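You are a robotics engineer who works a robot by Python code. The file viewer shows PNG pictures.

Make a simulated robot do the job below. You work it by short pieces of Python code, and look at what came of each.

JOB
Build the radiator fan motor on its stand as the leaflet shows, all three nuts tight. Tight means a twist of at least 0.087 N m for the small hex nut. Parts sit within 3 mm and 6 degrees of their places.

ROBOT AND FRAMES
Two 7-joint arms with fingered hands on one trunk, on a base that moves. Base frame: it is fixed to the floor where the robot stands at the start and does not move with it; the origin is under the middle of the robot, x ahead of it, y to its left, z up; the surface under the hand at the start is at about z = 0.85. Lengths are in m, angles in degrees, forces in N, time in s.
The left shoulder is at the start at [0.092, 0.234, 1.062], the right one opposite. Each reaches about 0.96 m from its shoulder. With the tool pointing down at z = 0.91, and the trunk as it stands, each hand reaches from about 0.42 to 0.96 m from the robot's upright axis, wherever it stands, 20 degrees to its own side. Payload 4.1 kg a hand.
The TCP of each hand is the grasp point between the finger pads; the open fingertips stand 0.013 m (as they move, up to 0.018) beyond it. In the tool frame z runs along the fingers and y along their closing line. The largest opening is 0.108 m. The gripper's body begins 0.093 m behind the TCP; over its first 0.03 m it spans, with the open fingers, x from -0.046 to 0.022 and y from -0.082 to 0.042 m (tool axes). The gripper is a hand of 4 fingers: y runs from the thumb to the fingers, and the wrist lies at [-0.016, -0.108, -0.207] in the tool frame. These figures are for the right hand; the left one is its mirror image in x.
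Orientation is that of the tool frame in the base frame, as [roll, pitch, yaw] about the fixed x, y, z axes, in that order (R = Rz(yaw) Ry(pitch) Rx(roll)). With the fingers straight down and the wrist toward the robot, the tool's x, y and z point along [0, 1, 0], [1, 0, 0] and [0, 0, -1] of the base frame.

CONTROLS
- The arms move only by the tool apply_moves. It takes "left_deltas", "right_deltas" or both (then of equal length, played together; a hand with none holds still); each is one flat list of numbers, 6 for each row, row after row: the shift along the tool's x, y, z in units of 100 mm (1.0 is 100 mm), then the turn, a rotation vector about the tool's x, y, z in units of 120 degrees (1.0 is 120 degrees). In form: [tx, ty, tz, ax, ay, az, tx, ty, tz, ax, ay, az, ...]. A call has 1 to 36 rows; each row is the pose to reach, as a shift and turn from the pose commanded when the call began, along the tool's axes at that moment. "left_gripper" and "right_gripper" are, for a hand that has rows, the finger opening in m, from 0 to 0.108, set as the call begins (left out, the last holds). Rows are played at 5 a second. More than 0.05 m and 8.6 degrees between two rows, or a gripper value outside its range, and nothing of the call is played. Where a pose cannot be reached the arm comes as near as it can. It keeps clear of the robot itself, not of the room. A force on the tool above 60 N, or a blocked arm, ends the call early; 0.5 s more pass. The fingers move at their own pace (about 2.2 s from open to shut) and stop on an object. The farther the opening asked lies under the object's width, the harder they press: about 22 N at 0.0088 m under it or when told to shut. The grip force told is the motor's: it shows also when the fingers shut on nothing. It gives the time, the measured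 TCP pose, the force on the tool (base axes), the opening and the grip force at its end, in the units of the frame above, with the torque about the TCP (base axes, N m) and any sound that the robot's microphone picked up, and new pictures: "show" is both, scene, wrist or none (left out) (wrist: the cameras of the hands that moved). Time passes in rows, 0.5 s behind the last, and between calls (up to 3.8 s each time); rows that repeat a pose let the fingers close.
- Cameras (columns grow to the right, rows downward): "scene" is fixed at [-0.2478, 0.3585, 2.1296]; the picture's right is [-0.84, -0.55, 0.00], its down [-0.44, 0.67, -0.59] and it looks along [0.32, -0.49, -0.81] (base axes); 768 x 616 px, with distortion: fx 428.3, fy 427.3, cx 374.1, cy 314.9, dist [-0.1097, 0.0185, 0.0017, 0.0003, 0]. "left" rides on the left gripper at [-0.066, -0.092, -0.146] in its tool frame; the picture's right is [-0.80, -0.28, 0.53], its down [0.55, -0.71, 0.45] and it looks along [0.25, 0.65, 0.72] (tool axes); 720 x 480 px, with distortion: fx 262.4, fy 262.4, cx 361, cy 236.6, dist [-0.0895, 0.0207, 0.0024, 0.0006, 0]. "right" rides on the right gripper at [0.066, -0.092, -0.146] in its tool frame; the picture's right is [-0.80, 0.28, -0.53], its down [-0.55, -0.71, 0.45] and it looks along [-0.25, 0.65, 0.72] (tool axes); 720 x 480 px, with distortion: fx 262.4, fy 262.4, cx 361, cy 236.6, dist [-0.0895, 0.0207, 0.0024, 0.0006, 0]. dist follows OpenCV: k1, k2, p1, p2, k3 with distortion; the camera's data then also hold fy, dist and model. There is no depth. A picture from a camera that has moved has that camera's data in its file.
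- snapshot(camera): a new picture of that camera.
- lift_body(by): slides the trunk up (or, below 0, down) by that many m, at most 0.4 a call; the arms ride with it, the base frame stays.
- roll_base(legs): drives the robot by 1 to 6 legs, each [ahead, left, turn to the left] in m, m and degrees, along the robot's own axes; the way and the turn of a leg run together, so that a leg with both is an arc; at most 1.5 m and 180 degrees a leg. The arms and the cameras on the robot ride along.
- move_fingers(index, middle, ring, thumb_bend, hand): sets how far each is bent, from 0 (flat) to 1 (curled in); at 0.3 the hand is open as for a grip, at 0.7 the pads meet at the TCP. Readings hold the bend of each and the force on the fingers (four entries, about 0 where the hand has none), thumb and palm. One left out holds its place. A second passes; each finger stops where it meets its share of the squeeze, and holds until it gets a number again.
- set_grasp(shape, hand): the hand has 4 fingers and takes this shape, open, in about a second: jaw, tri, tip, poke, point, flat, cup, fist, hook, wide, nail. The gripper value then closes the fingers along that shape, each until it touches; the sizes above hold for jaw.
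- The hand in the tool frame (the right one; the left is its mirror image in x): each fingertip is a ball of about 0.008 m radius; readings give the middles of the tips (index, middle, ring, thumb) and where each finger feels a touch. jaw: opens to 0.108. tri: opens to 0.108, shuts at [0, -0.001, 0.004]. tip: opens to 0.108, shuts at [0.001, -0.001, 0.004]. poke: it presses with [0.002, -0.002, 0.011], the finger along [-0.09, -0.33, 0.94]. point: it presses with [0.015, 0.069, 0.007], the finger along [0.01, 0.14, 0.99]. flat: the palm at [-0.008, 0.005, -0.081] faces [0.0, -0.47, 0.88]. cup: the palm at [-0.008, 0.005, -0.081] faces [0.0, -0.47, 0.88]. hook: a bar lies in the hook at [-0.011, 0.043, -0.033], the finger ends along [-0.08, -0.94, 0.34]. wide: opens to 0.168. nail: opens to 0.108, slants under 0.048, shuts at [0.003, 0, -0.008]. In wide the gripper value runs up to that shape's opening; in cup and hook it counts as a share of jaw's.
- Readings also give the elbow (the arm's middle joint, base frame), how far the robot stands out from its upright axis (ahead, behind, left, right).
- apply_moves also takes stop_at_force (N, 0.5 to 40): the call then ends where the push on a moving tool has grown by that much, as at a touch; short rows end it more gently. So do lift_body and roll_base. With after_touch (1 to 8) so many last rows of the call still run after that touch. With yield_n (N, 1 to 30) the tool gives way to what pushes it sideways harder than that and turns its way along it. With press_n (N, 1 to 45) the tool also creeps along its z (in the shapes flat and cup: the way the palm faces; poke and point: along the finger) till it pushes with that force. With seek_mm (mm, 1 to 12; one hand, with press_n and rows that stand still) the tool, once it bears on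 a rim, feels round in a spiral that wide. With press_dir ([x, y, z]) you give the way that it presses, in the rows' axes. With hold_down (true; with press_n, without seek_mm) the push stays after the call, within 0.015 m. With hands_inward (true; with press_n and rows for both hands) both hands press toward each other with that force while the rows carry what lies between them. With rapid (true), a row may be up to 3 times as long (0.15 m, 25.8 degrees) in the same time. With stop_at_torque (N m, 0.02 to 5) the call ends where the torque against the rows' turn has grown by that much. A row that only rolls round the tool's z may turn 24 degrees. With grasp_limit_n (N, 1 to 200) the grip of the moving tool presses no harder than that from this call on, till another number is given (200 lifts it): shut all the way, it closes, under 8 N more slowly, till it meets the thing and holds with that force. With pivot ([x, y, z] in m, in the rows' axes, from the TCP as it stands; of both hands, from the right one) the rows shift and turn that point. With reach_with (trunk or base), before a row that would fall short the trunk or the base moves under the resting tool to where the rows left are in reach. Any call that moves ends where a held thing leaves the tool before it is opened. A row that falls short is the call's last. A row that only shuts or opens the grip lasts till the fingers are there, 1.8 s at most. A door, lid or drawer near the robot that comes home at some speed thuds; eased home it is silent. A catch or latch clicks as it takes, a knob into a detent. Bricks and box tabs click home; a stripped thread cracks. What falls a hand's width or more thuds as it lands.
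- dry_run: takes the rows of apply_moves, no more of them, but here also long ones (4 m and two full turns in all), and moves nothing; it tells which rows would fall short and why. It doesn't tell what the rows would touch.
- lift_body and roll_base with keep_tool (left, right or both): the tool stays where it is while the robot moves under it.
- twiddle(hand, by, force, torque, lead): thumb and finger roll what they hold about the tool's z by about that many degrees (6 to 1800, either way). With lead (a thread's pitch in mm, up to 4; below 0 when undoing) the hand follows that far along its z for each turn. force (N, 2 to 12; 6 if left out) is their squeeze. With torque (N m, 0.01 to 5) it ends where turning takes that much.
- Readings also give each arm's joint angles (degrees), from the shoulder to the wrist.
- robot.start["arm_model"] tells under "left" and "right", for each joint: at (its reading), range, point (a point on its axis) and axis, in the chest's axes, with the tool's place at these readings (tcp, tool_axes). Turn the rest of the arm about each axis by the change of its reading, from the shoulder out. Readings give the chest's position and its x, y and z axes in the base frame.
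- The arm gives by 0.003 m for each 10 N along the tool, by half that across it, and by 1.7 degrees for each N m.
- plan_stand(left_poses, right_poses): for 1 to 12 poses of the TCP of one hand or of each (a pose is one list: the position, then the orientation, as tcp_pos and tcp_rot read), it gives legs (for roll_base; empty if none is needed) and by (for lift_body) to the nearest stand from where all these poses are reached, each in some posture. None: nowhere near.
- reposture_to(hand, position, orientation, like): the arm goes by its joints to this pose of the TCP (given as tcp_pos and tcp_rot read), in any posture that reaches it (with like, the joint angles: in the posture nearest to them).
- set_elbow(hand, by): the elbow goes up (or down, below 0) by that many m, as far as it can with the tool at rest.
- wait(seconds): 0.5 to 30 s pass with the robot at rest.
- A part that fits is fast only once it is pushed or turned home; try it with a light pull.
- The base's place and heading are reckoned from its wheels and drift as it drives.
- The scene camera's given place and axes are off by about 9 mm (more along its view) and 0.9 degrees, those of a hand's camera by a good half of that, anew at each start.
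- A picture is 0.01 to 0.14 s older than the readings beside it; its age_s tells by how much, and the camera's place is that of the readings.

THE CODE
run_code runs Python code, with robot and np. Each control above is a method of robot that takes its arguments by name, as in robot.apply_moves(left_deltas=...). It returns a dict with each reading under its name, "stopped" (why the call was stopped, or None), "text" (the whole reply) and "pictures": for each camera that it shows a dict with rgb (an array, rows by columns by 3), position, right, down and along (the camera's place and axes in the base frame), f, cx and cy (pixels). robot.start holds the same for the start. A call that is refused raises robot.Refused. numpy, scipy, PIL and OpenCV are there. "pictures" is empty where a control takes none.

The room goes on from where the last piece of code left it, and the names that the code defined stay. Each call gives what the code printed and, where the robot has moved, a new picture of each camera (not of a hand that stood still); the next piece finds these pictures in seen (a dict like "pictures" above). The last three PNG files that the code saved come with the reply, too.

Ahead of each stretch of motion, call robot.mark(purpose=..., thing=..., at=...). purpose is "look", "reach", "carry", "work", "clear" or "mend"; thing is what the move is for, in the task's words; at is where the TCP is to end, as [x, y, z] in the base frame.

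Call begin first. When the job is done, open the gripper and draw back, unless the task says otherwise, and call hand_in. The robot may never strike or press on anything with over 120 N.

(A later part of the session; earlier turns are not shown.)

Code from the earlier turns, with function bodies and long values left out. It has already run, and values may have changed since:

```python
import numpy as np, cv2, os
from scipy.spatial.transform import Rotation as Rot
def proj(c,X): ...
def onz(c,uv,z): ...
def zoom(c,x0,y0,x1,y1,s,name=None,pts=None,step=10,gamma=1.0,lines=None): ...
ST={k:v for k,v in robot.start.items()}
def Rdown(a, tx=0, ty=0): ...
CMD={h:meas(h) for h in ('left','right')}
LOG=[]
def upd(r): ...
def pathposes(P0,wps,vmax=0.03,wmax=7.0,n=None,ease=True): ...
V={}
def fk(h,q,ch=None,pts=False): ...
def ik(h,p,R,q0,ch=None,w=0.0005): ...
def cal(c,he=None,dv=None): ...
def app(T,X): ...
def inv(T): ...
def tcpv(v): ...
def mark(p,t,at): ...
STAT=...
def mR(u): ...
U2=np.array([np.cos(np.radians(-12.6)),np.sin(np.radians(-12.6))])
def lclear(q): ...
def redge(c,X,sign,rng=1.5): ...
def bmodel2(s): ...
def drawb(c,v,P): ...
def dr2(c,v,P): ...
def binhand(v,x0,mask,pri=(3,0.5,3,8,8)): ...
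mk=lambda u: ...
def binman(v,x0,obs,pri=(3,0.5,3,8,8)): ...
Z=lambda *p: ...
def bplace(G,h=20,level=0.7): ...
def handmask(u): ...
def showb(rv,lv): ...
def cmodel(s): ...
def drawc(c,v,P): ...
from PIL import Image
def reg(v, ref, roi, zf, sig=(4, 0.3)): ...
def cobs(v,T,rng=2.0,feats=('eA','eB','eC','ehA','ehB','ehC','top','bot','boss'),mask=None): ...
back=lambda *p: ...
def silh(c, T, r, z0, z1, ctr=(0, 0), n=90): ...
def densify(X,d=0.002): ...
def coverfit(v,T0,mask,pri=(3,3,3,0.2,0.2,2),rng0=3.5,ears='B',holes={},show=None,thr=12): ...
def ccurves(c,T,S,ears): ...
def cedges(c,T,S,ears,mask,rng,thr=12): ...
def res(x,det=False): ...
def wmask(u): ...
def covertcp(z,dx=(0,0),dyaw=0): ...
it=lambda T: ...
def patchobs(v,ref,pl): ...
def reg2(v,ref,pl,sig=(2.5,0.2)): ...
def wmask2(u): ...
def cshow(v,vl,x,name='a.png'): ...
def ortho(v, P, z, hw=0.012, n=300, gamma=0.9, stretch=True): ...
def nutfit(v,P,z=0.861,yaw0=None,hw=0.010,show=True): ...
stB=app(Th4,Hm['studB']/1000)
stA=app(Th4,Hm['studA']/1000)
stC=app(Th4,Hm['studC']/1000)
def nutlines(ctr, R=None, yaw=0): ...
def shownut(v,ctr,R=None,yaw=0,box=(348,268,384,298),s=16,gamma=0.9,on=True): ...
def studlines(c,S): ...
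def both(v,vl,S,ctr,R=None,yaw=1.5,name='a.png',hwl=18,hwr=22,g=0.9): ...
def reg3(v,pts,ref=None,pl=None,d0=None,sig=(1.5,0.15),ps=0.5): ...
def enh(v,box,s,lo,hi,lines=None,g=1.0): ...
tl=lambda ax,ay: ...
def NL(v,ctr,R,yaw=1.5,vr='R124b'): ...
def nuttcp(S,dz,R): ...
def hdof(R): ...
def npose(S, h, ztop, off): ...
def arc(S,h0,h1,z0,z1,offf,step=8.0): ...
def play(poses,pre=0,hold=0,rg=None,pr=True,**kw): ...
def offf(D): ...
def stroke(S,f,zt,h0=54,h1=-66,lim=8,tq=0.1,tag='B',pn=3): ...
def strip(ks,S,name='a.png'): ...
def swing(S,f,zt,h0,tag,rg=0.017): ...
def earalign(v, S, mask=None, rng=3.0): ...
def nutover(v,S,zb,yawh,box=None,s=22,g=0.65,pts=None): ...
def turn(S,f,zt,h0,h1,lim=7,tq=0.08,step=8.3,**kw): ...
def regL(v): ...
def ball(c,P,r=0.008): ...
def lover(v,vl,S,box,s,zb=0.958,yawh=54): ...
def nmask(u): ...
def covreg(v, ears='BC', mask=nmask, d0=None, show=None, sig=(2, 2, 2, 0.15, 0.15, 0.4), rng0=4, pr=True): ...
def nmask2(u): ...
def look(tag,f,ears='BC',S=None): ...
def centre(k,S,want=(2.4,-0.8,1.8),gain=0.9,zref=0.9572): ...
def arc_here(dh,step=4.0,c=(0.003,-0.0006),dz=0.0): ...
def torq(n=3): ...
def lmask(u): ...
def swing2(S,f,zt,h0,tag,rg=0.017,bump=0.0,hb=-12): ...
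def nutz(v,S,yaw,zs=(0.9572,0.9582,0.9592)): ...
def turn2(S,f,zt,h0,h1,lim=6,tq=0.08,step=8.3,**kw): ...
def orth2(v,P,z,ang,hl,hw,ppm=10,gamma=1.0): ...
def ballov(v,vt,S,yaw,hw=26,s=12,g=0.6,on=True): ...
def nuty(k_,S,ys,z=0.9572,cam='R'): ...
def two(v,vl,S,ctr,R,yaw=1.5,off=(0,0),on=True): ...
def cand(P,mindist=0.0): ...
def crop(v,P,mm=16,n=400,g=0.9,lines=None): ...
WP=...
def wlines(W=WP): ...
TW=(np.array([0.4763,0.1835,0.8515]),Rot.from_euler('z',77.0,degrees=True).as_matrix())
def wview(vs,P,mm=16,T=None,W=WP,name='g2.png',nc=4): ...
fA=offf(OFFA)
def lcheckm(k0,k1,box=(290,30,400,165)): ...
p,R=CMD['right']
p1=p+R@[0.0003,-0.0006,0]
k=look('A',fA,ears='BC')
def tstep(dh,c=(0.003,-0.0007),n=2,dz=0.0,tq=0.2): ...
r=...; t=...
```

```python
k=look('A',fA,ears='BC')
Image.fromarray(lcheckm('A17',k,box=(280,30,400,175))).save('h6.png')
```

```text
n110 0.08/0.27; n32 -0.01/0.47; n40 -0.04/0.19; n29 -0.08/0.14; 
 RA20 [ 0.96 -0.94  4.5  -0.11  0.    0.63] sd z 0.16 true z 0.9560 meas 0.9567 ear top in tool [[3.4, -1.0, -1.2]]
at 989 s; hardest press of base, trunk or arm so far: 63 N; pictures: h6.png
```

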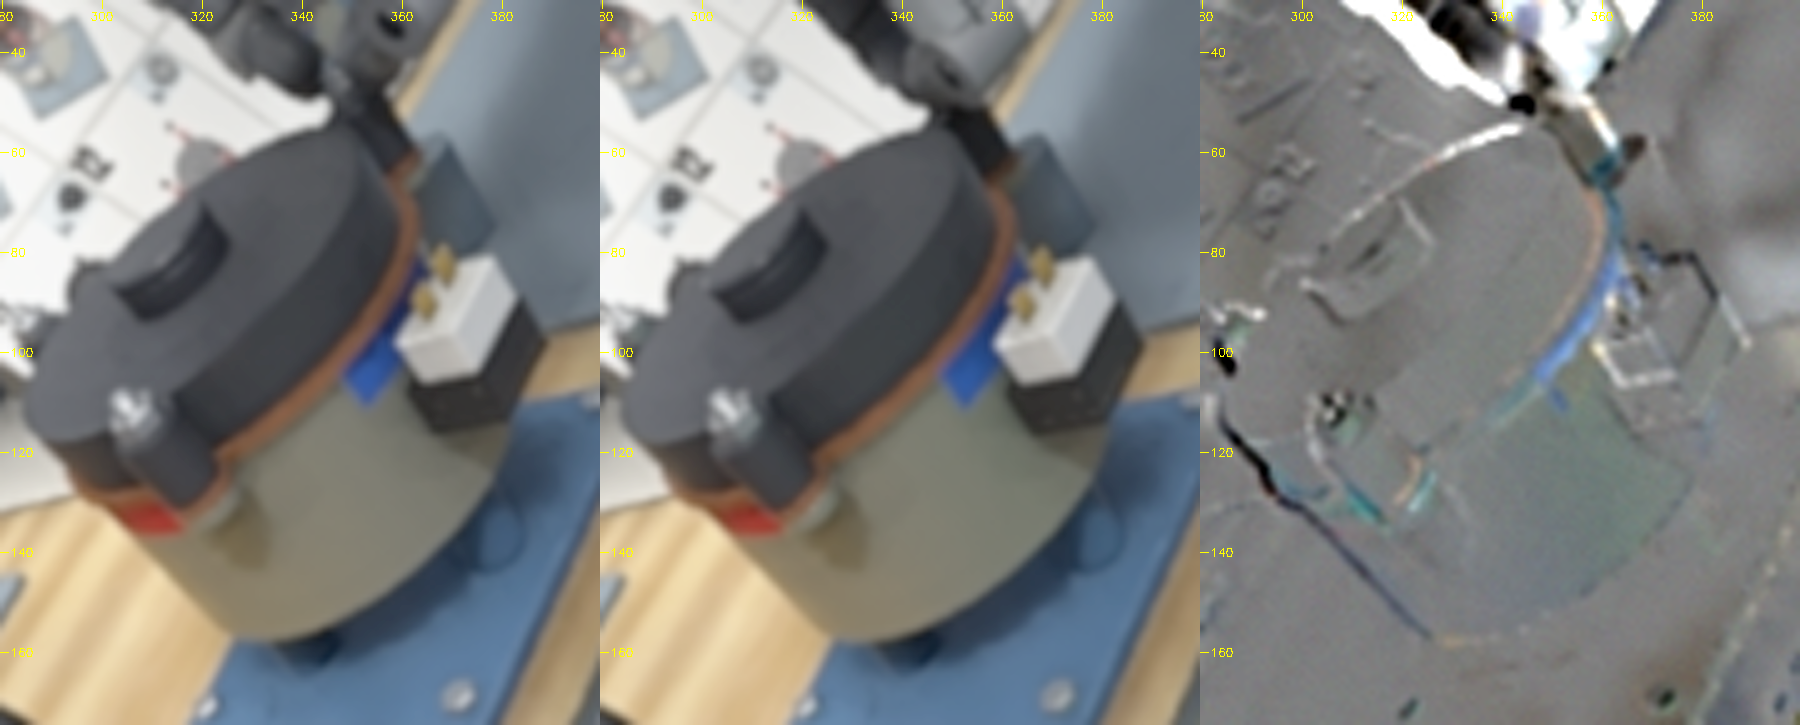

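```python
t,r=tstep(-12,n=2)
if t<0.11 and min(r['right_finger forces'][0],r['right_finger forces'][4])>6: t,r=tstep(-10,n=2)
```

```text
t 990.3 hd -60.1 z 0.9552 op 0.0063 g 4.9 F [-0.9, -5.9, 8.9] T [0.13, -0.4, -0.09] tips [[3.9, 7.3, -8.6], [2.2, -9.7, -10.5]] touch [[4.9, 3.7, -5.0], [5.6, -6.1, -4.0]]  
    Tz [-0.09, -0.05, -0.07] mean -0.070 F tool [ -4.7   4.3 -10.2] ff [3.3, 0.0, 0.1, 0.0, 3.3, 0.0] g 4.8 op 0.0059 z 0.9553
at 991 s; hardest press of base, trunk or arm so far: 63 N; pictures: scene, right
```

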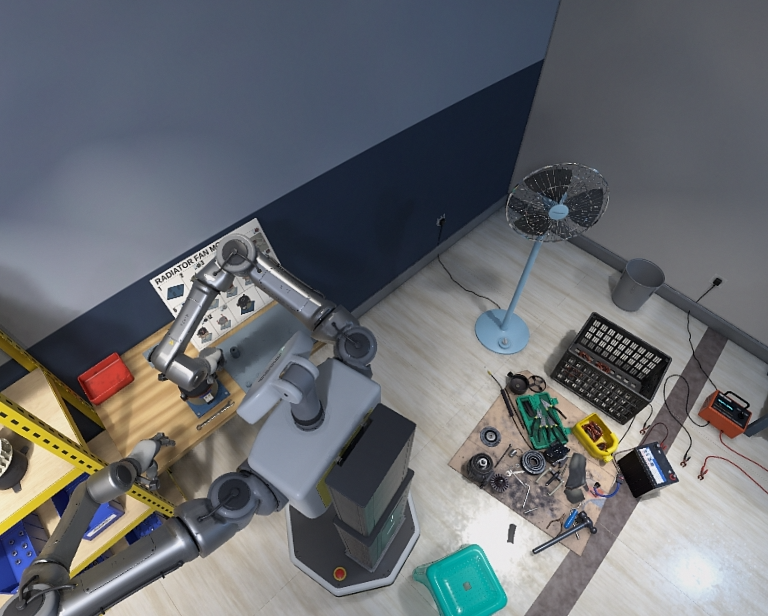

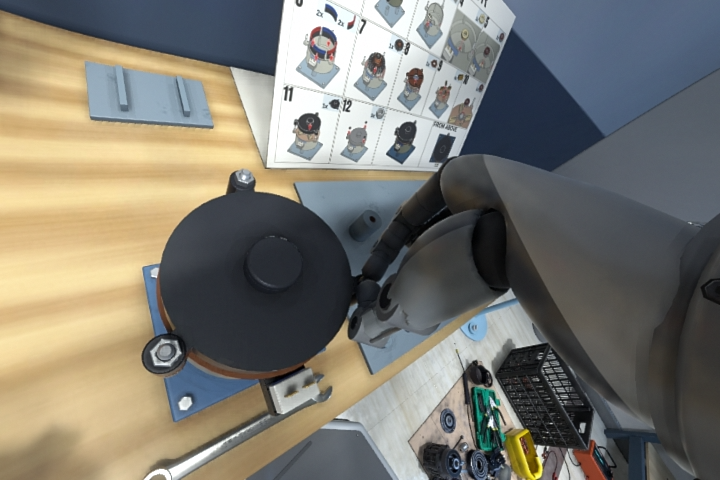

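```python
for r in LOG[-3:]: print(r['right_wrist_torque'],r['right_force'],r['right_tcp_rot'],r['right_joint angles'])
k=look('A',fA,ears='BC')
Image.fromarray(lcheckm('A17',k,box=(280,10,400,175))).save('h7.png')
mark('clear','third hex nut',npose(stA,-60,0.962,fA(-60))[0])
p,R=CMD['right'];pe=npose(stA,-60,0.9615,fA(-60))[0]
r=play([(np.r_[p[:2],0.9555],R),(np.r_[p[:2],0.958],R)],hold=0)
r=play([(pe,R)],pre=2,hold=1,rg=0.02)
k=look('A',fA,ears='BC')
Image.fromarray(nuty(k,stA,(0,10,20),0.9572)).save('h8.png')
```

```text
[0.13, -0.4, -0.09] [-0.9, -5.9, 8.9] [179.7, -0.9, 29.9] [112.5, 28.0, -99.8, 104.1, -88.2, 95.4, -26.2]
[0.15, -0.43, -0.05] [-2.4, -5.7, 10.4] [179.8, -0.9, 29.9] [112.4, 28.0, -99.7, 104.0, -88.2, 95.4, -26.3]
[0.19, -0.36, -0.07] [-2.1, -5.8, 10.2] [179.8, -1.0, 29.9] [112.4, 28.0, -99.7, 104.0, -88.2, 95.4, -26.3]
n72 -0.00/0.30; n26 0.59/0.81; n27 0.02/0.62; n36 -0.20/0.42; 
 RA21 [-0.36  0.83  6.19 -0.01  0.11 -1.05] sd z 0.14 true z 0.9577 meas 0.9553 ear top in tool [[3.6, 1.0, 0.5]]
t 992.3 hd -60.2 z 0.9573 op 0.0017 g 5.2 F [6.5, 0.8, -2.1] T [-0.29, -0.06, -0.03] tips [[2.7, 7.3, -8.4], [0.9, -8.4, -9.8]] touch []  
t 995.2 hd -60.3 z 0.9628 op 0.0188 g 0.1 F [0.9, -0.2, 0.7] T [0.01, 0.03, -0.01] tips [[2.4, 17.2, -7.0], [1.2, -18.6, -8.3]] touch []  
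n119 0.11/0.25; n33 0.16/0.25; n45 -0.09/0.19; n37 -0.07/0.21; 
 RA22 [ 1.23  0.19 -1.2  -0.02 -0.01  0.09] sd z 0.15 true z 0.9612 meas 0.9628 ear top in tool [[2.9, -1.5, 4.0]]
at 995 s; hardest press of base, trunk or arm so far: 63 N; pictures: scene, right, h7.png, h8.png
```

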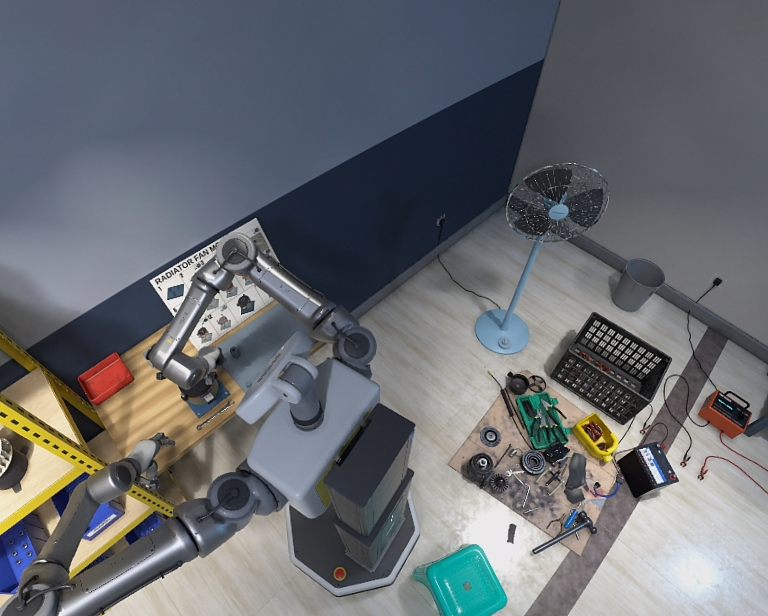

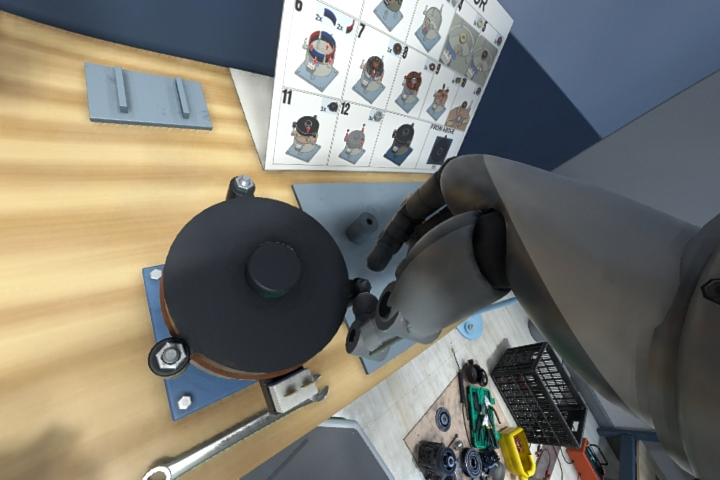

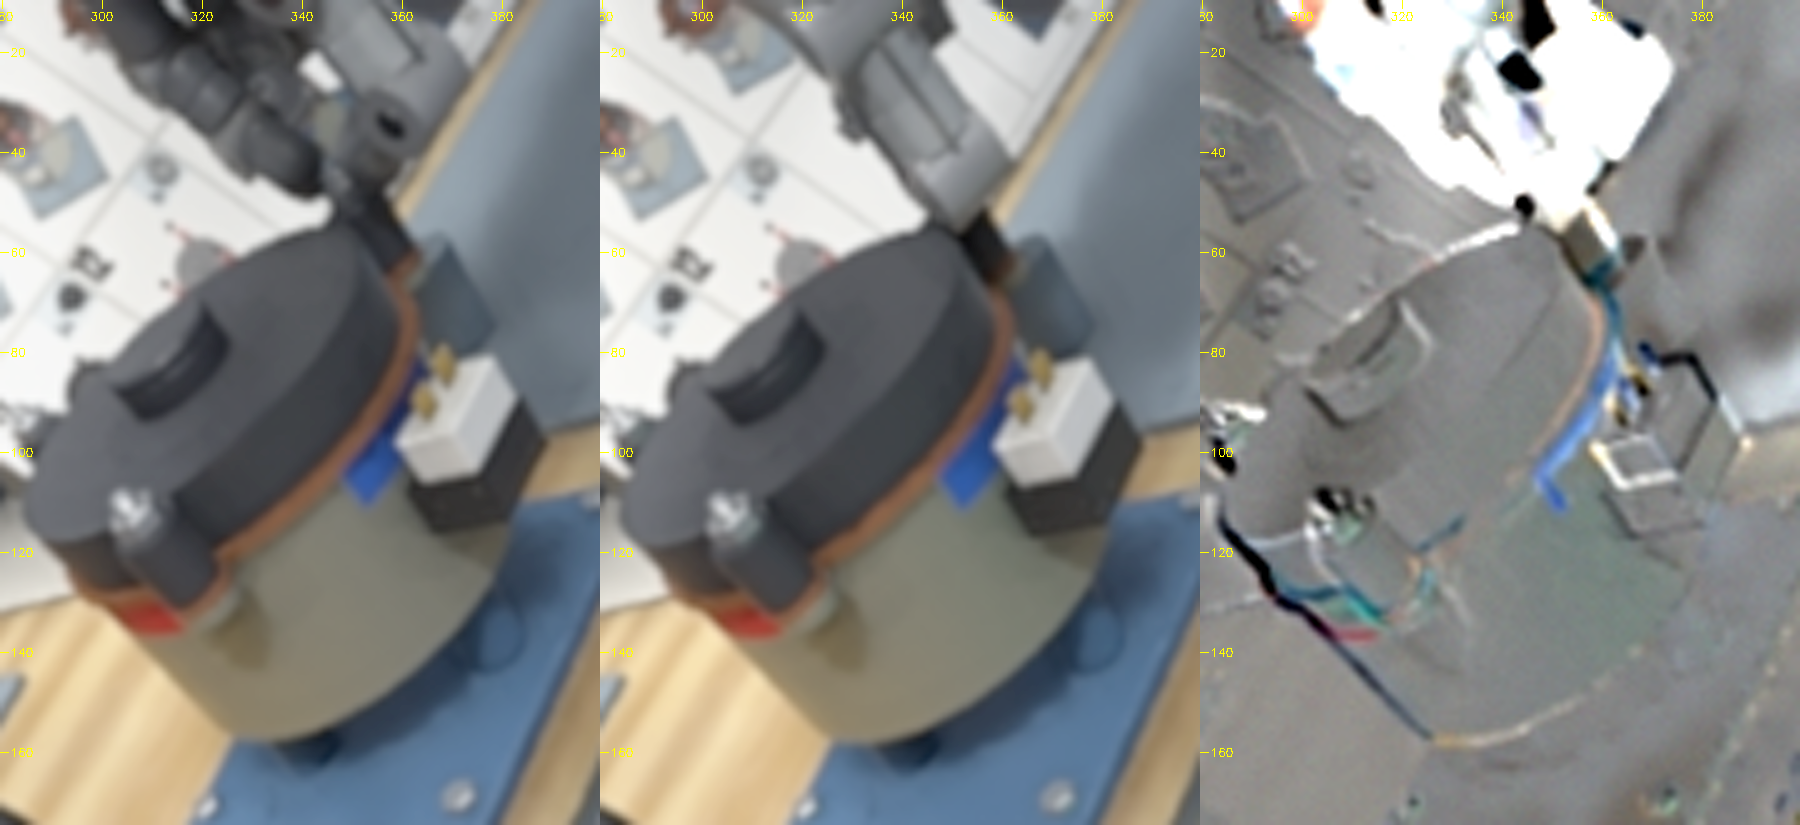

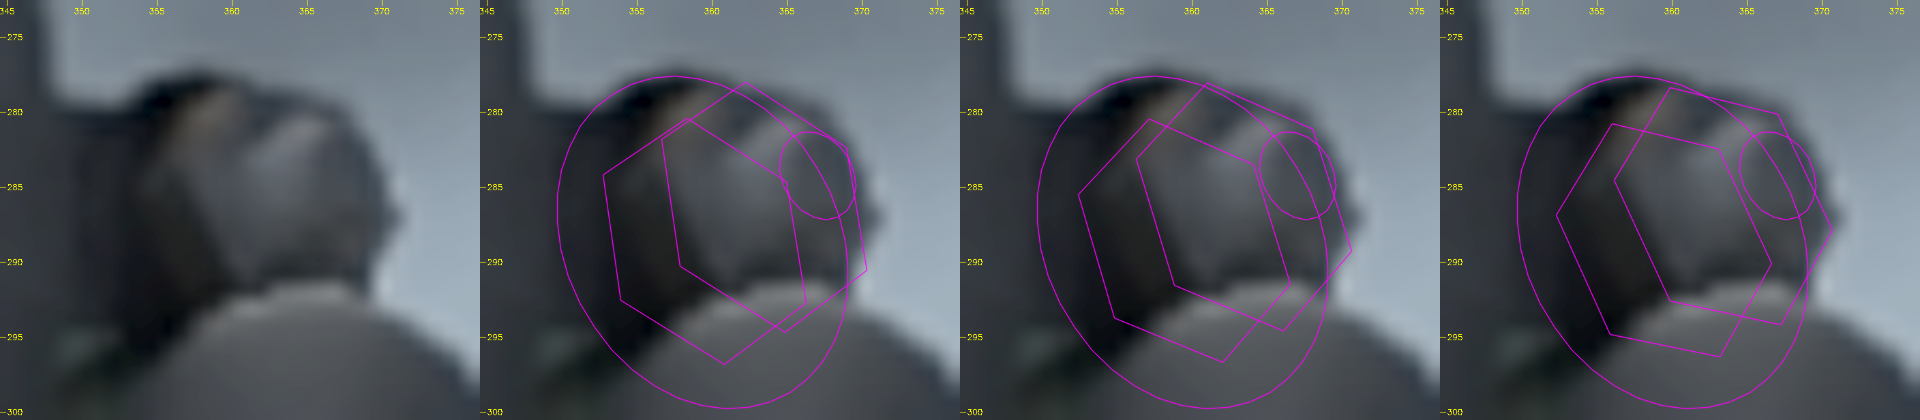

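```python
WP.update(uj=-0.0622,wj=-0.0012,tj=0.004,zh=0.0025,Hr=0.005,zr=0.0025)
def wlines(W=WP):
    t=np.linspace(0,2*np.pi,37);c=np.array([W['ur'],0,W['zr']])
    cir=lambda r,z:c+np.c_[r*np.cos(t),r*np.sin(t),z+0*t]
    L=[cir(W['Ro'],W['Hr']/2),cir(W['Ri'],W['Hr']/2)]
    us=np.array([-52,-45,-35,0,40,52])/1000;ws=np.array([7.0,5.6,4.8,4.3,4.0,4.6])/1000
    for s in (1,-1): L.append(np.c_[us,s*ws,0*us+W['zh']])
    J=Rot.from_euler('z',W['ja'],degrees=True).as_matrix();a=np.radians(np.linspace(-148,148,30))
    j=np.vstack([[[-7.8,5.2],[2.9,5.2],[5.6,0],[2.9,-5.2],[-7.8,-5.2]],np.c_[1.0+10.8*np.cos(a)*np.where(np.cos(a)<0,0.97,1),10.9*np.sin(a)],[[-7.8,5.2]]])/1000
    L.append(np.array([W['uj'],W['wj'],0])+np.c_[j,np.full(len(j),W['tj'])]@J.T)
    return L
v='RA13' if False else 'R153';c=cal(v);T=tcpv(v);L=[]
for up in (0.0,0.022,0.045):
    Tw=(np.array([0.002-up,0,0.0005]),np.diag([1,-1,-1.0]))
    L+=[proj(c,app(T,app(Tw,X))) for X in wlines()]
zoom(V[v],240,200,540,420,5,'i1.png',gamma=0.7,lines=L,step=20);
```

```text
at 995 s; hardest press of base, trunk or arm so far: 63 N; pictures: i1.png
```

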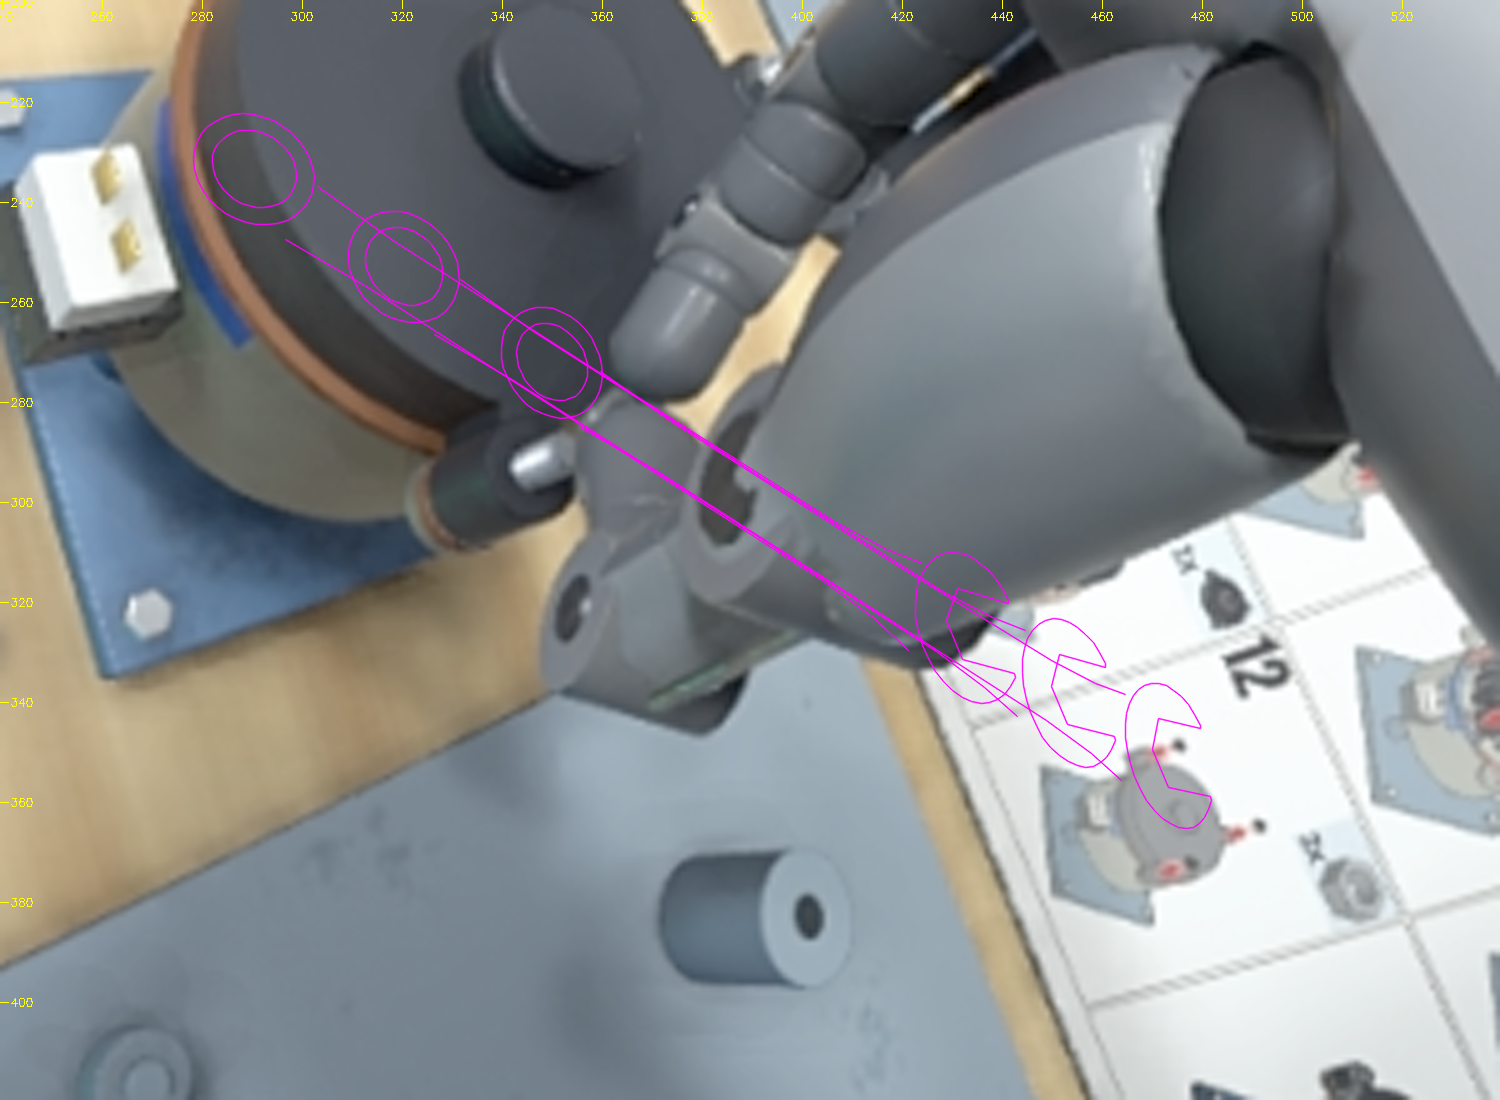

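```python
def onx(vl,vr,uv,x):
    c=cal(vl);T=tcpv(vr);P1=onz(c,np.array(uv,float),0.9);o=app(inv(T),c['position']);d=app(inv(T),np.reshape(P1,3))-o;return np.round((o+d*(x/1000-o[0])/d[0])*1000,1)
for nm,uv,x in (('iDIP',(262.5,97),8),('iPIP',(240,92),12),('mDIP',(260,61),-3),('mPIP',(249.5,84),-3),('tIP',(294.3,62.8),5),('tMP',(274.5,38),3)): print(nm,onx('L146','R146',uv,x))
ims=[]
for vl,vr in (('LC11','RC11'),('LA14','RA14')):
    c=cal(vl);T=tcpv(vr);L=[]
    for z in np.arange(-0.1,0.001,0.02): L.append(proj(c,app(T,np.array([[0.008,y,z] for y in np.linspace(-0.06,0.06,13)]))))
    for y in np.arange(-0.06,0.061,0.02): L.append(proj(c,app(T,np.array([[0.008,y,z] for z in np.linspace(-0.1,0,6)]))))
    u=proj(c,app(T,np.array([0,0.01,-0.04]))).astype(int);ims.append(cv2.resize(zoom(V[vl],u[0]-70,max(u[1]-70,0),u[0]+70,max(u[1]-70,0)+140,6,gamma=0.7,lines=L,step=20),(840,840)))
Image.fromarray(np.hstack(ims)).save('i2.png')
```

```text
iDIP [  8.   25.1 -16.2]
iPIP [ 12.   40.5 -39.9]
mDIP [ -3.   -4.2 -44.5]
mPIP [ -3.   25.4 -35.5]
tIP [  5.  -35.  -16.4]
tMP [  3.  -35.5 -51.1]
at 995 s; hardest press of base, trunk or arm so far: 63 N; pictures: i2.png
```

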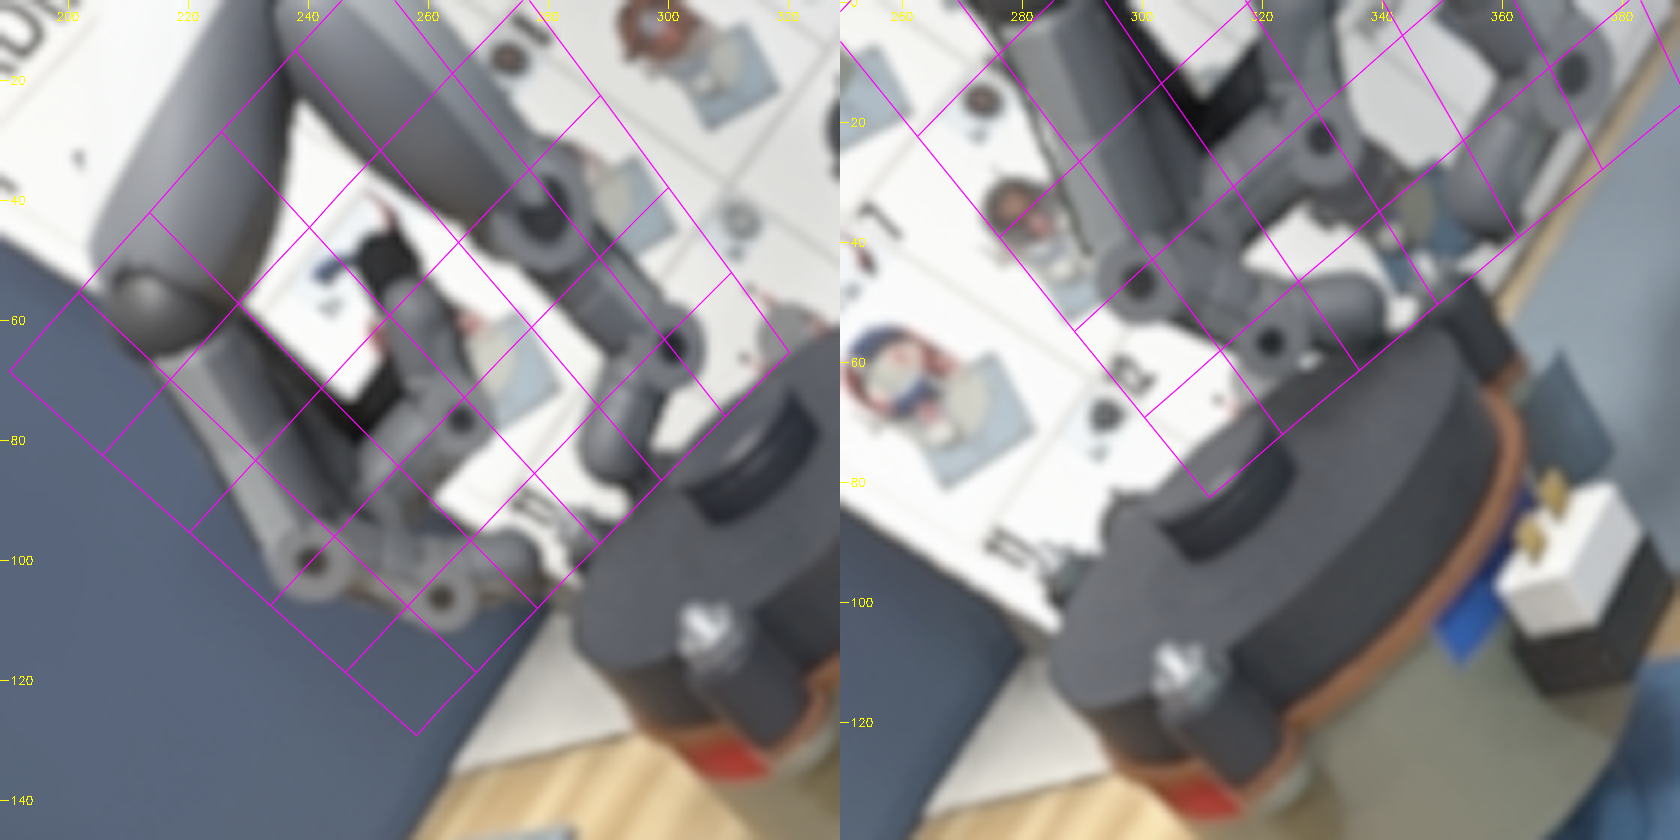

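```python
MC=np.array([0.5564,0.1488]);Ub=np.array([np.cos(np.radians(-12.5)),np.sin(np.radians(-12.5))]);Vb=np.array([-Ub[1],Ub[0]])
def motord(X):
    X=np.atleast_2d(X);d=X[:,:2]-MC;u=d@Ub;v=d@Vb;z=X[:,2]
    def cyl(c,r,z0,z1): return np.hypot(np.maximum(np.linalg.norm(X[:,:2]-c[:2],axis=1)-r,0),np.maximum(np.maximum(z-z1,z0-z),0))
    def box(u0,u1,v0,v1,z0,z1): return np.sqrt(np.maximum(np.maximum(u-u1,u0-u),0)**2+np.maximum(np.maximum(v-v1,v0-v),0)**2+np.maximum(np.maximum(z-z1,z0-z),0)**2)
    D=[cyl(MC,0.0525,0.882,0.9575),cyl(MC,0.0145,0.95,0.968),box(-0.077,-0.05,-0.013,0.013,0.91,0.941),box(-0.058,0.058,-0.0625,0.0625,0.85,0.8585)]
    D+=[cyl(S,0.0085,0.925,0.9572) for S in (stA,stB,stC)]+[cyl(S,0.005,0.95,0.9666) for S in (stA,stB,stC)]+[cyl(STAT[k],0.005,0.85,0.863) for k in ('scrFL','scrBL')]
    return np.array(D)
MN=['can','boss','conn','plate','earA','earB','earC','studA','studB','studC','scrFL','scrBL']
def nhand(op=0.018):
    o=(op-0.004)/0.013
    ch=[[(2.5,10+7*o,-7.5,6),(3.5,25+10*o,-16+3*o,9),(6,40.5+8.5*o,-40,10),(10,40,-93,13)],[(-9.5,-3,-58,7),(-9.5,-2,-44,9),(-9.5,28,-37,10),(-9.5,39,-93,13)],[(-27,-7,-65,7),(-27.5,-3,-49,9),(-28,27,-42,10),(-28,37,-97,13)],[(2,-10-7*o,-9,7),(0,-35-7*o,-16.4,9.5),(-3,-36-6*o,-51,12),(-5,-35,-110,22)],[(66,-92,-146,25),(30,-90,-170,25)],[(-16,-108,-207,45),(-12,-20,-125,35)]]
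    P=np.vstack([np.linspace(c[i],c[i+1],5) for c in ch for i in range(len(c)-1)])/1000;return P[:,:3],P[:,3]
def hclear(p,R,op=0.018,pr=True):
    X,r_=nhand(op);D=motord(p+X@R.T)-r_;i=np.argsort(D.min(1))[:3];s=' '.join('%s %.1f'%(MN[j],D[j].min()*1000) for j in i)
    if pr: print(s)
    return D.min(),s
ringW=app(TW,np.array([0.0598,0,0]));print('ring',ringW)
for h in (-13,0,15,30):
    R=Rdown(h);p=np.r_[ringW[:2],0.852]-R@[0.002,0,0];print('ring pinch',h,end=' ');hclear(p,R)
for du in (0.025,0.03,0.035,0.04,0.045,0.05):
  for dU in (0,-0.01):
    R=Rdown(-13);p=app(TW,np.array([0.018+du,-dU,0.0005]))-R@[0.002,0,0];print('handle pinch',du,dU,end=' ');hclear(p,R,0.013)
```

```text
ring [0.4898 0.2418 0.8515]
ring pinch -13 earB 1.1 can 1.3 studB 5.3
ring pinch 0 earB -4.8 studB -1.2 can 4.1
ring pinch 15 earB -4.1 studB -0.6 can 11.6
ring pinch 30 earB 5.5 studB 9.0 conn 20.1
handle pinch 0.025 0 can -8.8 scrFL -4.1 plate -2.4
handle pinch 0.025 -0.01 can 0.0 plate 0.2 scrFL 2.9
handle pinch 0.03 0 can -6.1 plate -1.7 earB -0.8
handle pinch 0.03 -0.01 plate 0.7 can 2.4 scrFL 5.6
handle pinch 0.035 0 can -3.1 earB -0.8 plate 1.7
handle pinch 0.035 -0.01 plate 3.4 can 5.0 scrFL 9.1
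handle pinch 0.04 0 can 0.1 earB 0.4 studB 4.6
handle pinch 0.04 -0.01 plate 7.2 can 7.9 earB 10.0
handle pinch 0.045 0 earB 1.8 can 3.5 studB 5.3
handle pinch 0.045 -0.01 can 10.9 plate 11.5 earB 11.5
handle pinch 0.05 0 earB 1.1 studB 4.6 can 7.2
handle pinch 0.05 -0.01 earB 11.1 can 14.2 studB 14.6
at 995 s; hardest press of base, trunk or arm so far: 63 N; pictures: none, as the robot has not moved
```

```python
for tx,ty in ((0,0),(5,0),(-5,0),(0,-10),(5,-10),(-5,-10)):
    R=Rdown(-13,tx,ty);p=np.r_[ringW[:2],0.852]-R@[0.002,0,0];print('ring pinch',tx,ty,end=' ');hclear(p,R)
# table edge
e=[onz(cal('RA17'),np.array(u,float),0.8505) for u in ((100,444),(200,431),(300,420))];print('edge U',[round(float(np.reshape(x,3)[:2]@U2),4) for x in e],'wrench U',TW[0][:2]@U2)
JT=np.array([-0.0782,0.0012,-0.0015])
def wpose(S,h,back=0.0,z=0.9597,ty=0,J=None):
    R=Rdown(h,0,ty);J=JT if J is None else J;s=np.radians(h-75)
    return np.r_[S[:2]-back*np.array([np.cos(s),np.sin(s)]),z]-R@J,R
q0=np.array(ST['right_joint angles'],float)
Pw=(np.r_[ringW[:2],0.852],Rdown(-13));qw=q0
for p_,R_ in pathposes(CMD['right'],[(np.array([0.49,0.2,1.0]),Rdown(-20)),Pw],0.03,7): qw,e=ik('right',p_,R_,qw)
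print('pick',np.round(qw),e)
for nm,S in (('A',stA),('B',stB),('C',stC)):
    for h in (65,5,-55):
        q=qw;out=[]
        for hh,b in ((h,0.02),(h,0),(h-15,0),(h-30,0)):
            P=wpose(S,hh,b)
            for p_,R_ in pathposes(Pw,[P],0.03,7)[-1 if out else 0:]: q,e=ik('right',p_,R_,q)
            out.append((hclear(*P,op=0.003,pr=False)[1].split(' ')[:2],round(e,1)))
        print(nm,h,np.round(wpose(S,h)[0],3),np.round(q),out)
```

```text
ring pinch 0 0 earB 1.1 can 1.3 studB 5.3
ring pinch 5 0 earB -5.8 can -4.5 studB -0.2
ring pinch -5 0 can 7.8 plate 8.3 earB 8.8
ring pinch 0 -10 earB 2.5 studB 6.0 plate 9.1
ring pinch 5 -10 earB -5.4 studB -1.9 plate 8.1
ring pinch -5 -10 plate 10.0 earB 10.9 scrFL 13.3
edge U [0.3961, 0.3988, 0.4015] wrench U 0.42479986891515986
pick [ 108.    9. -100.  100. -111.   80.  -49.] 3.587324253590371e-05
A 65 [0.448 0.132 0.958] [ 127.   35. -111.  124. -117.   40.  -82.] [(['conn', '45.7'], np.float64(0.0)), (['conn', '31.4'], np.float64(0.0)), (['conn', '23.5'], np.float64(0.0)), (['can', '16.9'], np.float64(0.0))]
A 5 [0.512 0.178 0.958] [ 115.   25.  -99.  101. -100.   82.  -56.] [(['studB', '4.0'], np.float64(0.0)), (['can', '2.2'], np.float64(0.0)), (['can', '2.2'], np.float64(0.0)), (['boss', '0.4'], np.float64(0.0))]
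A -55 [0.583 0.146 0.958] [ 107.   23. -100.   77.  -81.  104.  -27.] [(['studC', '-0.4'], np.float64(0.0)), (['boss', '-0.3'], np.float64(0.0)), (['can', '2.2'], np.float64(0.0)), (['can', '2.7'], np.float64(0.0))]
B 65 [0.472 0.24  0.958] [ 120.   24. -101.  106. -108.   47.  -94.] [(['conn', '57.3'], np.float64(0.0)), (['conn', '43.3'], np.float64(0.0)), (['studB', '50.1'], np.float64(0.0)), (['studB', '50.1'], np.float64(0.0))]
B 5 [0.535 0.286 0.958] [114.  11. -95.  79. -98.  85. -64.] [(['studB', '65.0'], np.float64(0.0)), (['studB', '50.1'], np.float64(0.0)), (['studB', '50.1'], np.float64(0.0)), (['studB', '50.1'], np.float64(0.0))]
B -55 [0.606 0.254 0.958] [107.   5. -96.  51. -84. 109. -35.] [(['can', '53.2'], np.float64(0.0)), (['can', '40.4'], np.float64(0.0)), (['can', '35.2'], np.float64(0.0)), (['can', '25.4'], np.float64(0.0))]
C 65 [0.544 0.168 0.958] [ 113.   36. -103.  104. -106.   42. -111.] [(['can', '2.2'], np.float64(0.0)), (['boss', '-1.2'], np.float64(0.0)), (['can', '2.2'], np.float64(0.0)), (['can', '2.7'], np.float64(0.0))]
C 5 [0.608 0.214 0.958] [ 111.   20.  -99.   79. -100.   79.  -72.] [(['studB', '18.5'], np.float64(0.0)), (['can', '11.2'], np.float64(0.0)), (['can', '22.7'], np.float64(0.0)), (['can', '35.9'], np.float64(0.0))]
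C -55 [0.679 0.182 0.958] [104.  11. -99.  45. -88. 106. -46.] [(['studC', '65.0'], np.float64(0.0)), (['studC', '50.1'], np.float64(0.0)), (['studC', '50.1'], np.float64(0.0)), (['studC', '50.1'], np.float64(0.0))]
at 995 s; hardest press of base, trunk or arm so far: 63 N; pictures: none, as the robot has not moved
```

```python
def lhand(P,R):
    S=np.array([(-10,61,4,10),(9,61,4,10),(0,65,-45,14),(7,-61,2,10),(5,-60,-50,14),(10,0,-110,50),(-66,-92,-146,30),(16,-108,-207,50)])/1000;return P+S[:,:3]@R.T,S[:,3]
def armpts(h,q):
    P,RR,J,A=fk(h,q,pts=True);Xa=np.vstack([np.linspace(J[3],J[4],3),np.linspace(J[4],J[5],6),np.linspace(J[5],J[6],3)]);ra=np.r_[[0.08]*3,[0.07]*6,[0.065,0.06,0.05]]
    X,r_=lhand(P,RR) if h=='left' else (lambda a:(P+a[0]@RR.T,a[1]))(nhand())
    return np.vstack([Xa,X]),np.r_[ra,r_]
RP=[]
for P in (Pw,(Pw[0]+[0.01,0.04,0],Pw[1]),(Pw[0]+[0.01,0.02,0.12],Pw[1]),wpose(stB,5,0.025),wpose(stB,-25),wpose(stC,5,0.025),wpose(stA,65,0.025),wpose(stA,35)):
    q=qw
    for p_,R_ in pathposes(Pw,[P],0.03,7): q,e=ik('right',p_,R_,q)
    RP.append(armpts('right',q))
XR=np.vstack([a[0] for a in RP]);rR=np.concatenate([a[1] for a in RP])
ql0=np.array(ST['left_joint angles'],float);res=[]
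for x in (0.34,0.38,0.42):
  for y in (0.43,0.47,0.51):
    for z in (0.90,0.94):
      for h in (-56,-66,-76):
        P=(np.array([x,y,z]),Rdown(h));q=ql0;m=9;em=0
        for p_,R_ in pathposes(CMD['left'],[P],0.04,8): q,e=ik('left',p_,R_,q);m=min(m,lclear(q));em=max(em,e)
        X,r_=armpts('left',q);d=(np.linalg.norm(X[:,None]-XR[None],axis=2)-r_[:,None]-rR[None]).min()
        c=dict(V['LA22']);c['tcp']=P;cc_=cal(c);u=proj(cc_,stB);u2=proj(cc_,stA)
        if em<0.5: res.append((round(d,3),x,y,z,h,round(m,3),np.round(q).astype(int).tolist(),u.astype(int).tolist(),u2.astype(int).tolist(),round(np.linalg.norm(cc_['position']-stB),3)))
X,r_=armpts('left',ql0);print('now',(np.linalg.norm(X[:,None]-XR[None],axis=2)-r_[:,None]-rR[None]).min(),lclear(ql0))
for r_ in sorted(res): print(r_)
```

```text
now -0.020241667523572586 0.09278277343415316
(np.float64(-0.022), 0.42, 0.43, 0.94, -76, np.float64(0.087), [98, 105, -121, 125, -48, 39, 109], [255, 154], [276, 103], np.float64(0.381))
(np.float64(-0.021), 0.38, 0.43, 0.94, -56, np.float64(0.11), [103, 116, -126, 135, -69, 33, 141], [283, 118], [318, 63], np.float64(0.394))
(np.float64(-0.016), 0.38, 0.43, 0.94, -66, np.float64(0.106), [102, 114, -126, 132, -59, 36, 124], [258, 142], [287, 90], np.float64(0.4))
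(np.float64(-0.014), 0.42, 0.43, 0.94, -66, np.float64(0.096), [101, 107, -124, 127, -54, 34, 122], [278, 130], [306, 76], np.float64(0.375))
(np.float64(-0.008), 0.42, 0.43, 0.9, -76, np.float64(0.087), [91, 102, -122, 124, -47, 33, 105], [229, 133], [256, 82], np.float64(0.371))
(np.float64(-0.007), 0.38, 0.43, 0.94, -76, np.float64(0.095), [99, 111, -124, 130, -52, 40, 111], [236, 168], [258, 117], np.float64(0.405))
(np.float64(-0.007), 0.42, 0.43, 0.9, -66, np.float64(0.096), [94, 104, -125, 126, -53, 27, 118], [254, 107], [287, 53], np.float64(0.364))
(np.float64(-0.005), 0.42, 0.43, 0.9, -56, np.float64(0.102), [98, 105, -128, 128, -64, 23, 136], [281, 81], [321, 24], np.float64(0.356))
(np.float64(-0.004), 0.42, 0.43, 0.94, -56, np.float64(0.102), [103, 109, -125, 129, -64, 31, 139], [303, 107], [339, 51], np.float64(0.367))
(np.float64(0.0), 0.38, 0.43, 0.9, -76, np.float64(0.095), [93, 108, -126, 129, -52, 32, 106], [210, 150], [238, 98], np.float64(0.395))
(np.float64(0.002), 0.38, 0.43, 0.9, -66, np.float64(0.106), [96, 110, -129, 132, -59, 28, 120], [234, 121], [267, 68], np.float64(0.39))
(np.float64(0.004), 0.38, 0.43, 0.9, -56, np.float64(0.11), [99, 112, -130, 133, -70, 24, 139], [260, 94], [300, 38], np.float64(0.383))
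(np.float64(0.005), 0.42, 0.47, 0.94, -76, np.float64(0.086), [97, 109, -123, 121, -45, 44, 102], [259, 136], [279, 91], np.float64(0.413))
(np.float64(0.01), 0.38, 0.47, 0.94, -66, np.float64(0.097), [101, 118, -126, 128, -54, 41, 115], [265, 124], [292, 76], np.float64(0.429))
(np.float64(0.012), 0.34, 0.43, 0.94, -56, np.float64(0.11), [103, 123, -126, 140, -72, 36, 141], [265, 127], [299, 74], np.float64(0.422))
(np.float64(0.012), 0.38, 0.47, 0.94, -76, np.float64(0.095), [99, 115, -125, 126, -49, 45, 103], [241, 150], [262, 104], np.float64(0.435))
(np.float64(0.012), 0.42, 0.47, 0.94, -66, np.float64(0.091), [100, 112, -125, 123, -50, 39, 113], [285, 111], [310, 63], np.float64(0.406))
(np.float64(0.013), 0.38, 0.47, 0.94, -56, np.float64(0.1), [102, 121, -126, 131, -61, 37, 129], [292, 98], [325, 48], np.float64(0.421))
(np.float64(0.021), 0.34, 0.43, 0.94, -66, np.float64(0.107), [102, 121, -126, 137, -63, 38, 125], [241, 153], [269, 102], np.float64(0.428))
(np.float64(0.021), 0.42, 0.47, 0.94, -56, np.float64(0.088), [102, 114, -126, 126, -57, 35, 128], [313, 87], [345, 36], np.float64(0.397))
(np.float64(0.026), 0.34, 0.43, 0.9, -76, np.float64(0.104), [95, 114, -129, 134, -57, 33, 107], [192, 165], [221, 113], np.float64(0.421))
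(np.float64(0.027), 0.34, 0.43, 0.9, -66, np.float64(0.107), [97, 116, -131, 136, -64, 29, 121], [216, 135], [250, 82], np.float64(0.418))
(np.float64(0.028), 0.34, 0.43, 0.94, -76, np.float64(0.104), [101, 118, -126, 135, -57, 42, 113], [218, 182], [242, 130], np.float64(0.431))
(np.float64(0.028), 0.42, 0.47, 0.9, -76, np.float64(0.086), [91, 106, -123, 121, -43, 37, 96], [236, 116], [260, 70], np.float64(0.403))
(np.float64(0.029), 0.34, 0.43, 0.9, -56, np.float64(0.11), [98, 119, -131, 138, -75, 27, 139], [242, 106], [281, 52], np.float64(0.412))
(np.float64(0.031), 0.34, 0.47, 0.94, -56, np.float64(0.103), [102, 128, -126, 135, -64, 40, 128], [275, 108], [307, 59], np.float64(0.448))
(np.float64(0.032), 0.38, 0.47, 0.9, -66, np.float64(0.097), [96, 114, -130, 128, -52, 32, 108], [243, 103], [274, 55], np.float64(0.419))
(np.float64(0.033), 0.42, 0.47, 0.9, -66, np.float64(0.091), [93, 108, -126, 123, -47, 31, 107], [263, 88], [293, 40], np.float64(0.396))
(np.float64(0.034), 0.38, 0.47, 0.9, -76, np.float64(0.095), [93, 112, -127, 126, -47, 38, 97], [217, 132], [243, 86], np.float64(0.425))
(np.float64(0.034), 0.38, 0.47, 0.9, -56, np.float64(0.1), [98, 117, -131, 130, -60, 28, 123], [271, 75], [308, 24], np.float64(0.411))
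(np.float64(0.035), 0.34, 0.47, 0.94, -66, np.float64(0.101), [101, 126, -126, 133, -58, 44, 115], [248, 135], [275, 88], np.float64(0.455))
(np.float64(0.035), 0.42, 0.47, 0.9, -56, np.float64(0.088), [96, 110, -128, 125, -55, 26, 122], [292, 61], [329, 9], np.float64(0.386))
(np.float64(0.042), 0.34, 0.47, 0.94, -76, np.float64(0.099), [100, 122, -126, 131, -53, 48, 104], [224, 164], [246, 117], np.float64(0.459))
(np.float64(0.043), 0.42, 0.51, 0.94, -76, np.float64(0.085), [97, 112, -124, 117, -42, 49, 95], [263, 121], [281, 80], np.float64(0.446))
(np.float64(0.047), 0.38, 0.51, 0.94, -76, np.float64(0.092), [99, 118, -125, 121, -46, 50, 96], [246, 135], [265, 93], np.float64(0.466))
(np.float64(0.048), 0.34, 0.47, 0.9, -56, np.float64(0.103), [98, 124, -132, 134, -65, 31, 123], [254, 87], [290, 37], np.float64(0.438))
(np.float64(0.048), 0.38, 0.51, 0.94, -66, np.float64(0.094), [101, 121, -126, 124, -50, 46, 107], [272, 107], [297, 64], np.float64(0.459))
(np.float64(0.049), 0.42, 0.51, 0.94, -66, np.float64(0.083), [99, 115, -125, 119, -46, 43, 105], [291, 95], [314, 51], np.float64(0.438))
(np.float64(0.051), 0.34, 0.47, 0.9, -66, np.float64(0.101), [97, 121, -132, 132, -57, 35, 109], [226, 116], [257, 68], np.float64(0.445))
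(np.float64(0.052), 0.38, 0.51, 0.94, -56, np.float64(0.096), [102, 124, -127, 126, -56, 41, 119], [301, 81], [332, 35], np.float64(0.45))
(np.float64(0.055), 0.34, 0.47, 0.9, -76, np.float64(0.099), [95, 118, -130, 130, -52, 39, 98], [200, 147], [227, 100], np.float64(0.45))
(np.float64(0.057), 0.42, 0.51, 0.94, -56, np.float64(0.075), [101, 117, -126, 121, -52, 39, 118], [321, 69], [351, 22], np.float64(0.427))
(np.float64(0.058), 0.42, 0.51, 0.9, -76, np.float64(0.085), [91, 109, -125, 116, -39, 42, 89], [242, 100], [264, 60], np.float64(0.437))
(np.float64(0.061), 0.38, 0.51, 0.9, -76, np.float64(0.092), [94, 115, -128, 121, -44, 43, 90], [224, 116], [247, 75], np.float64(0.457))
(np.float64(0.062), 0.38, 0.51, 0.9, -66, np.float64(0.094), [96, 118, -130, 123, -47, 38, 100], [252, 86], [280, 43], np.float64(0.45))
(np.float64(0.062), 0.42, 0.51, 0.9, -66, np.float64(0.083), [93, 111, -127, 119, -42, 36, 98], [270, 72], [298, 28], np.float64(0.428))
(np.float64(0.064), 0.34, 0.51, 0.94, -66, np.float64(0.097), [101, 129, -126, 128, -54, 49, 107], [255, 119], [280, 76], np.float64(0.483))
(np.float64(0.064), 0.34, 0.51, 0.94, -56, np.float64(0.099), [101, 132, -126, 130, -59, 45, 118], [283, 91], [314, 46], np.float64(0.475))
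(np.float64(0.065), 0.38, 0.51, 0.9, -56, np.float64(0.096), [98, 120, -132, 125, -53, 33, 112], [282, 57], [316, 11], np.float64(0.441))
(np.float64(0.068), 0.34, 0.51, 0.94, -76, np.float64(0.096), [100, 125, -126, 126, -50, 53, 97], [230, 148], [250, 106], np.float64(0.489))
(np.float64(0.07), 0.42, 0.51, 0.9, -56, np.float64(0.075), [96, 114, -130, 121, -48, 31, 111], [302, 44], [336, -3], np.float64(0.418))
(np.float64(0.076), 0.34, 0.51, 0.9, -66, np.float64(0.097), [97, 125, -132, 127, -52, 40, 101], [235, 100], [263, 56], np.float64(0.475))
(np.float64(0.076), 0.34, 0.51, 0.9, -56, np.float64(0.099), [98, 128, -133, 129, -58, 36, 112], [264, 70], [298, 24], np.float64(0.467))
(np.float64(0.079), 0.34, 0.51, 0.9, -76, np.float64(0.096), [95, 122, -131, 125, -48, 45, 91], [208, 131], [232, 89], np.float64(0.48))
at 995 s; hardest press of base, trunk or arm so far: 63 N; pictures: none, as the robot has not moved
```

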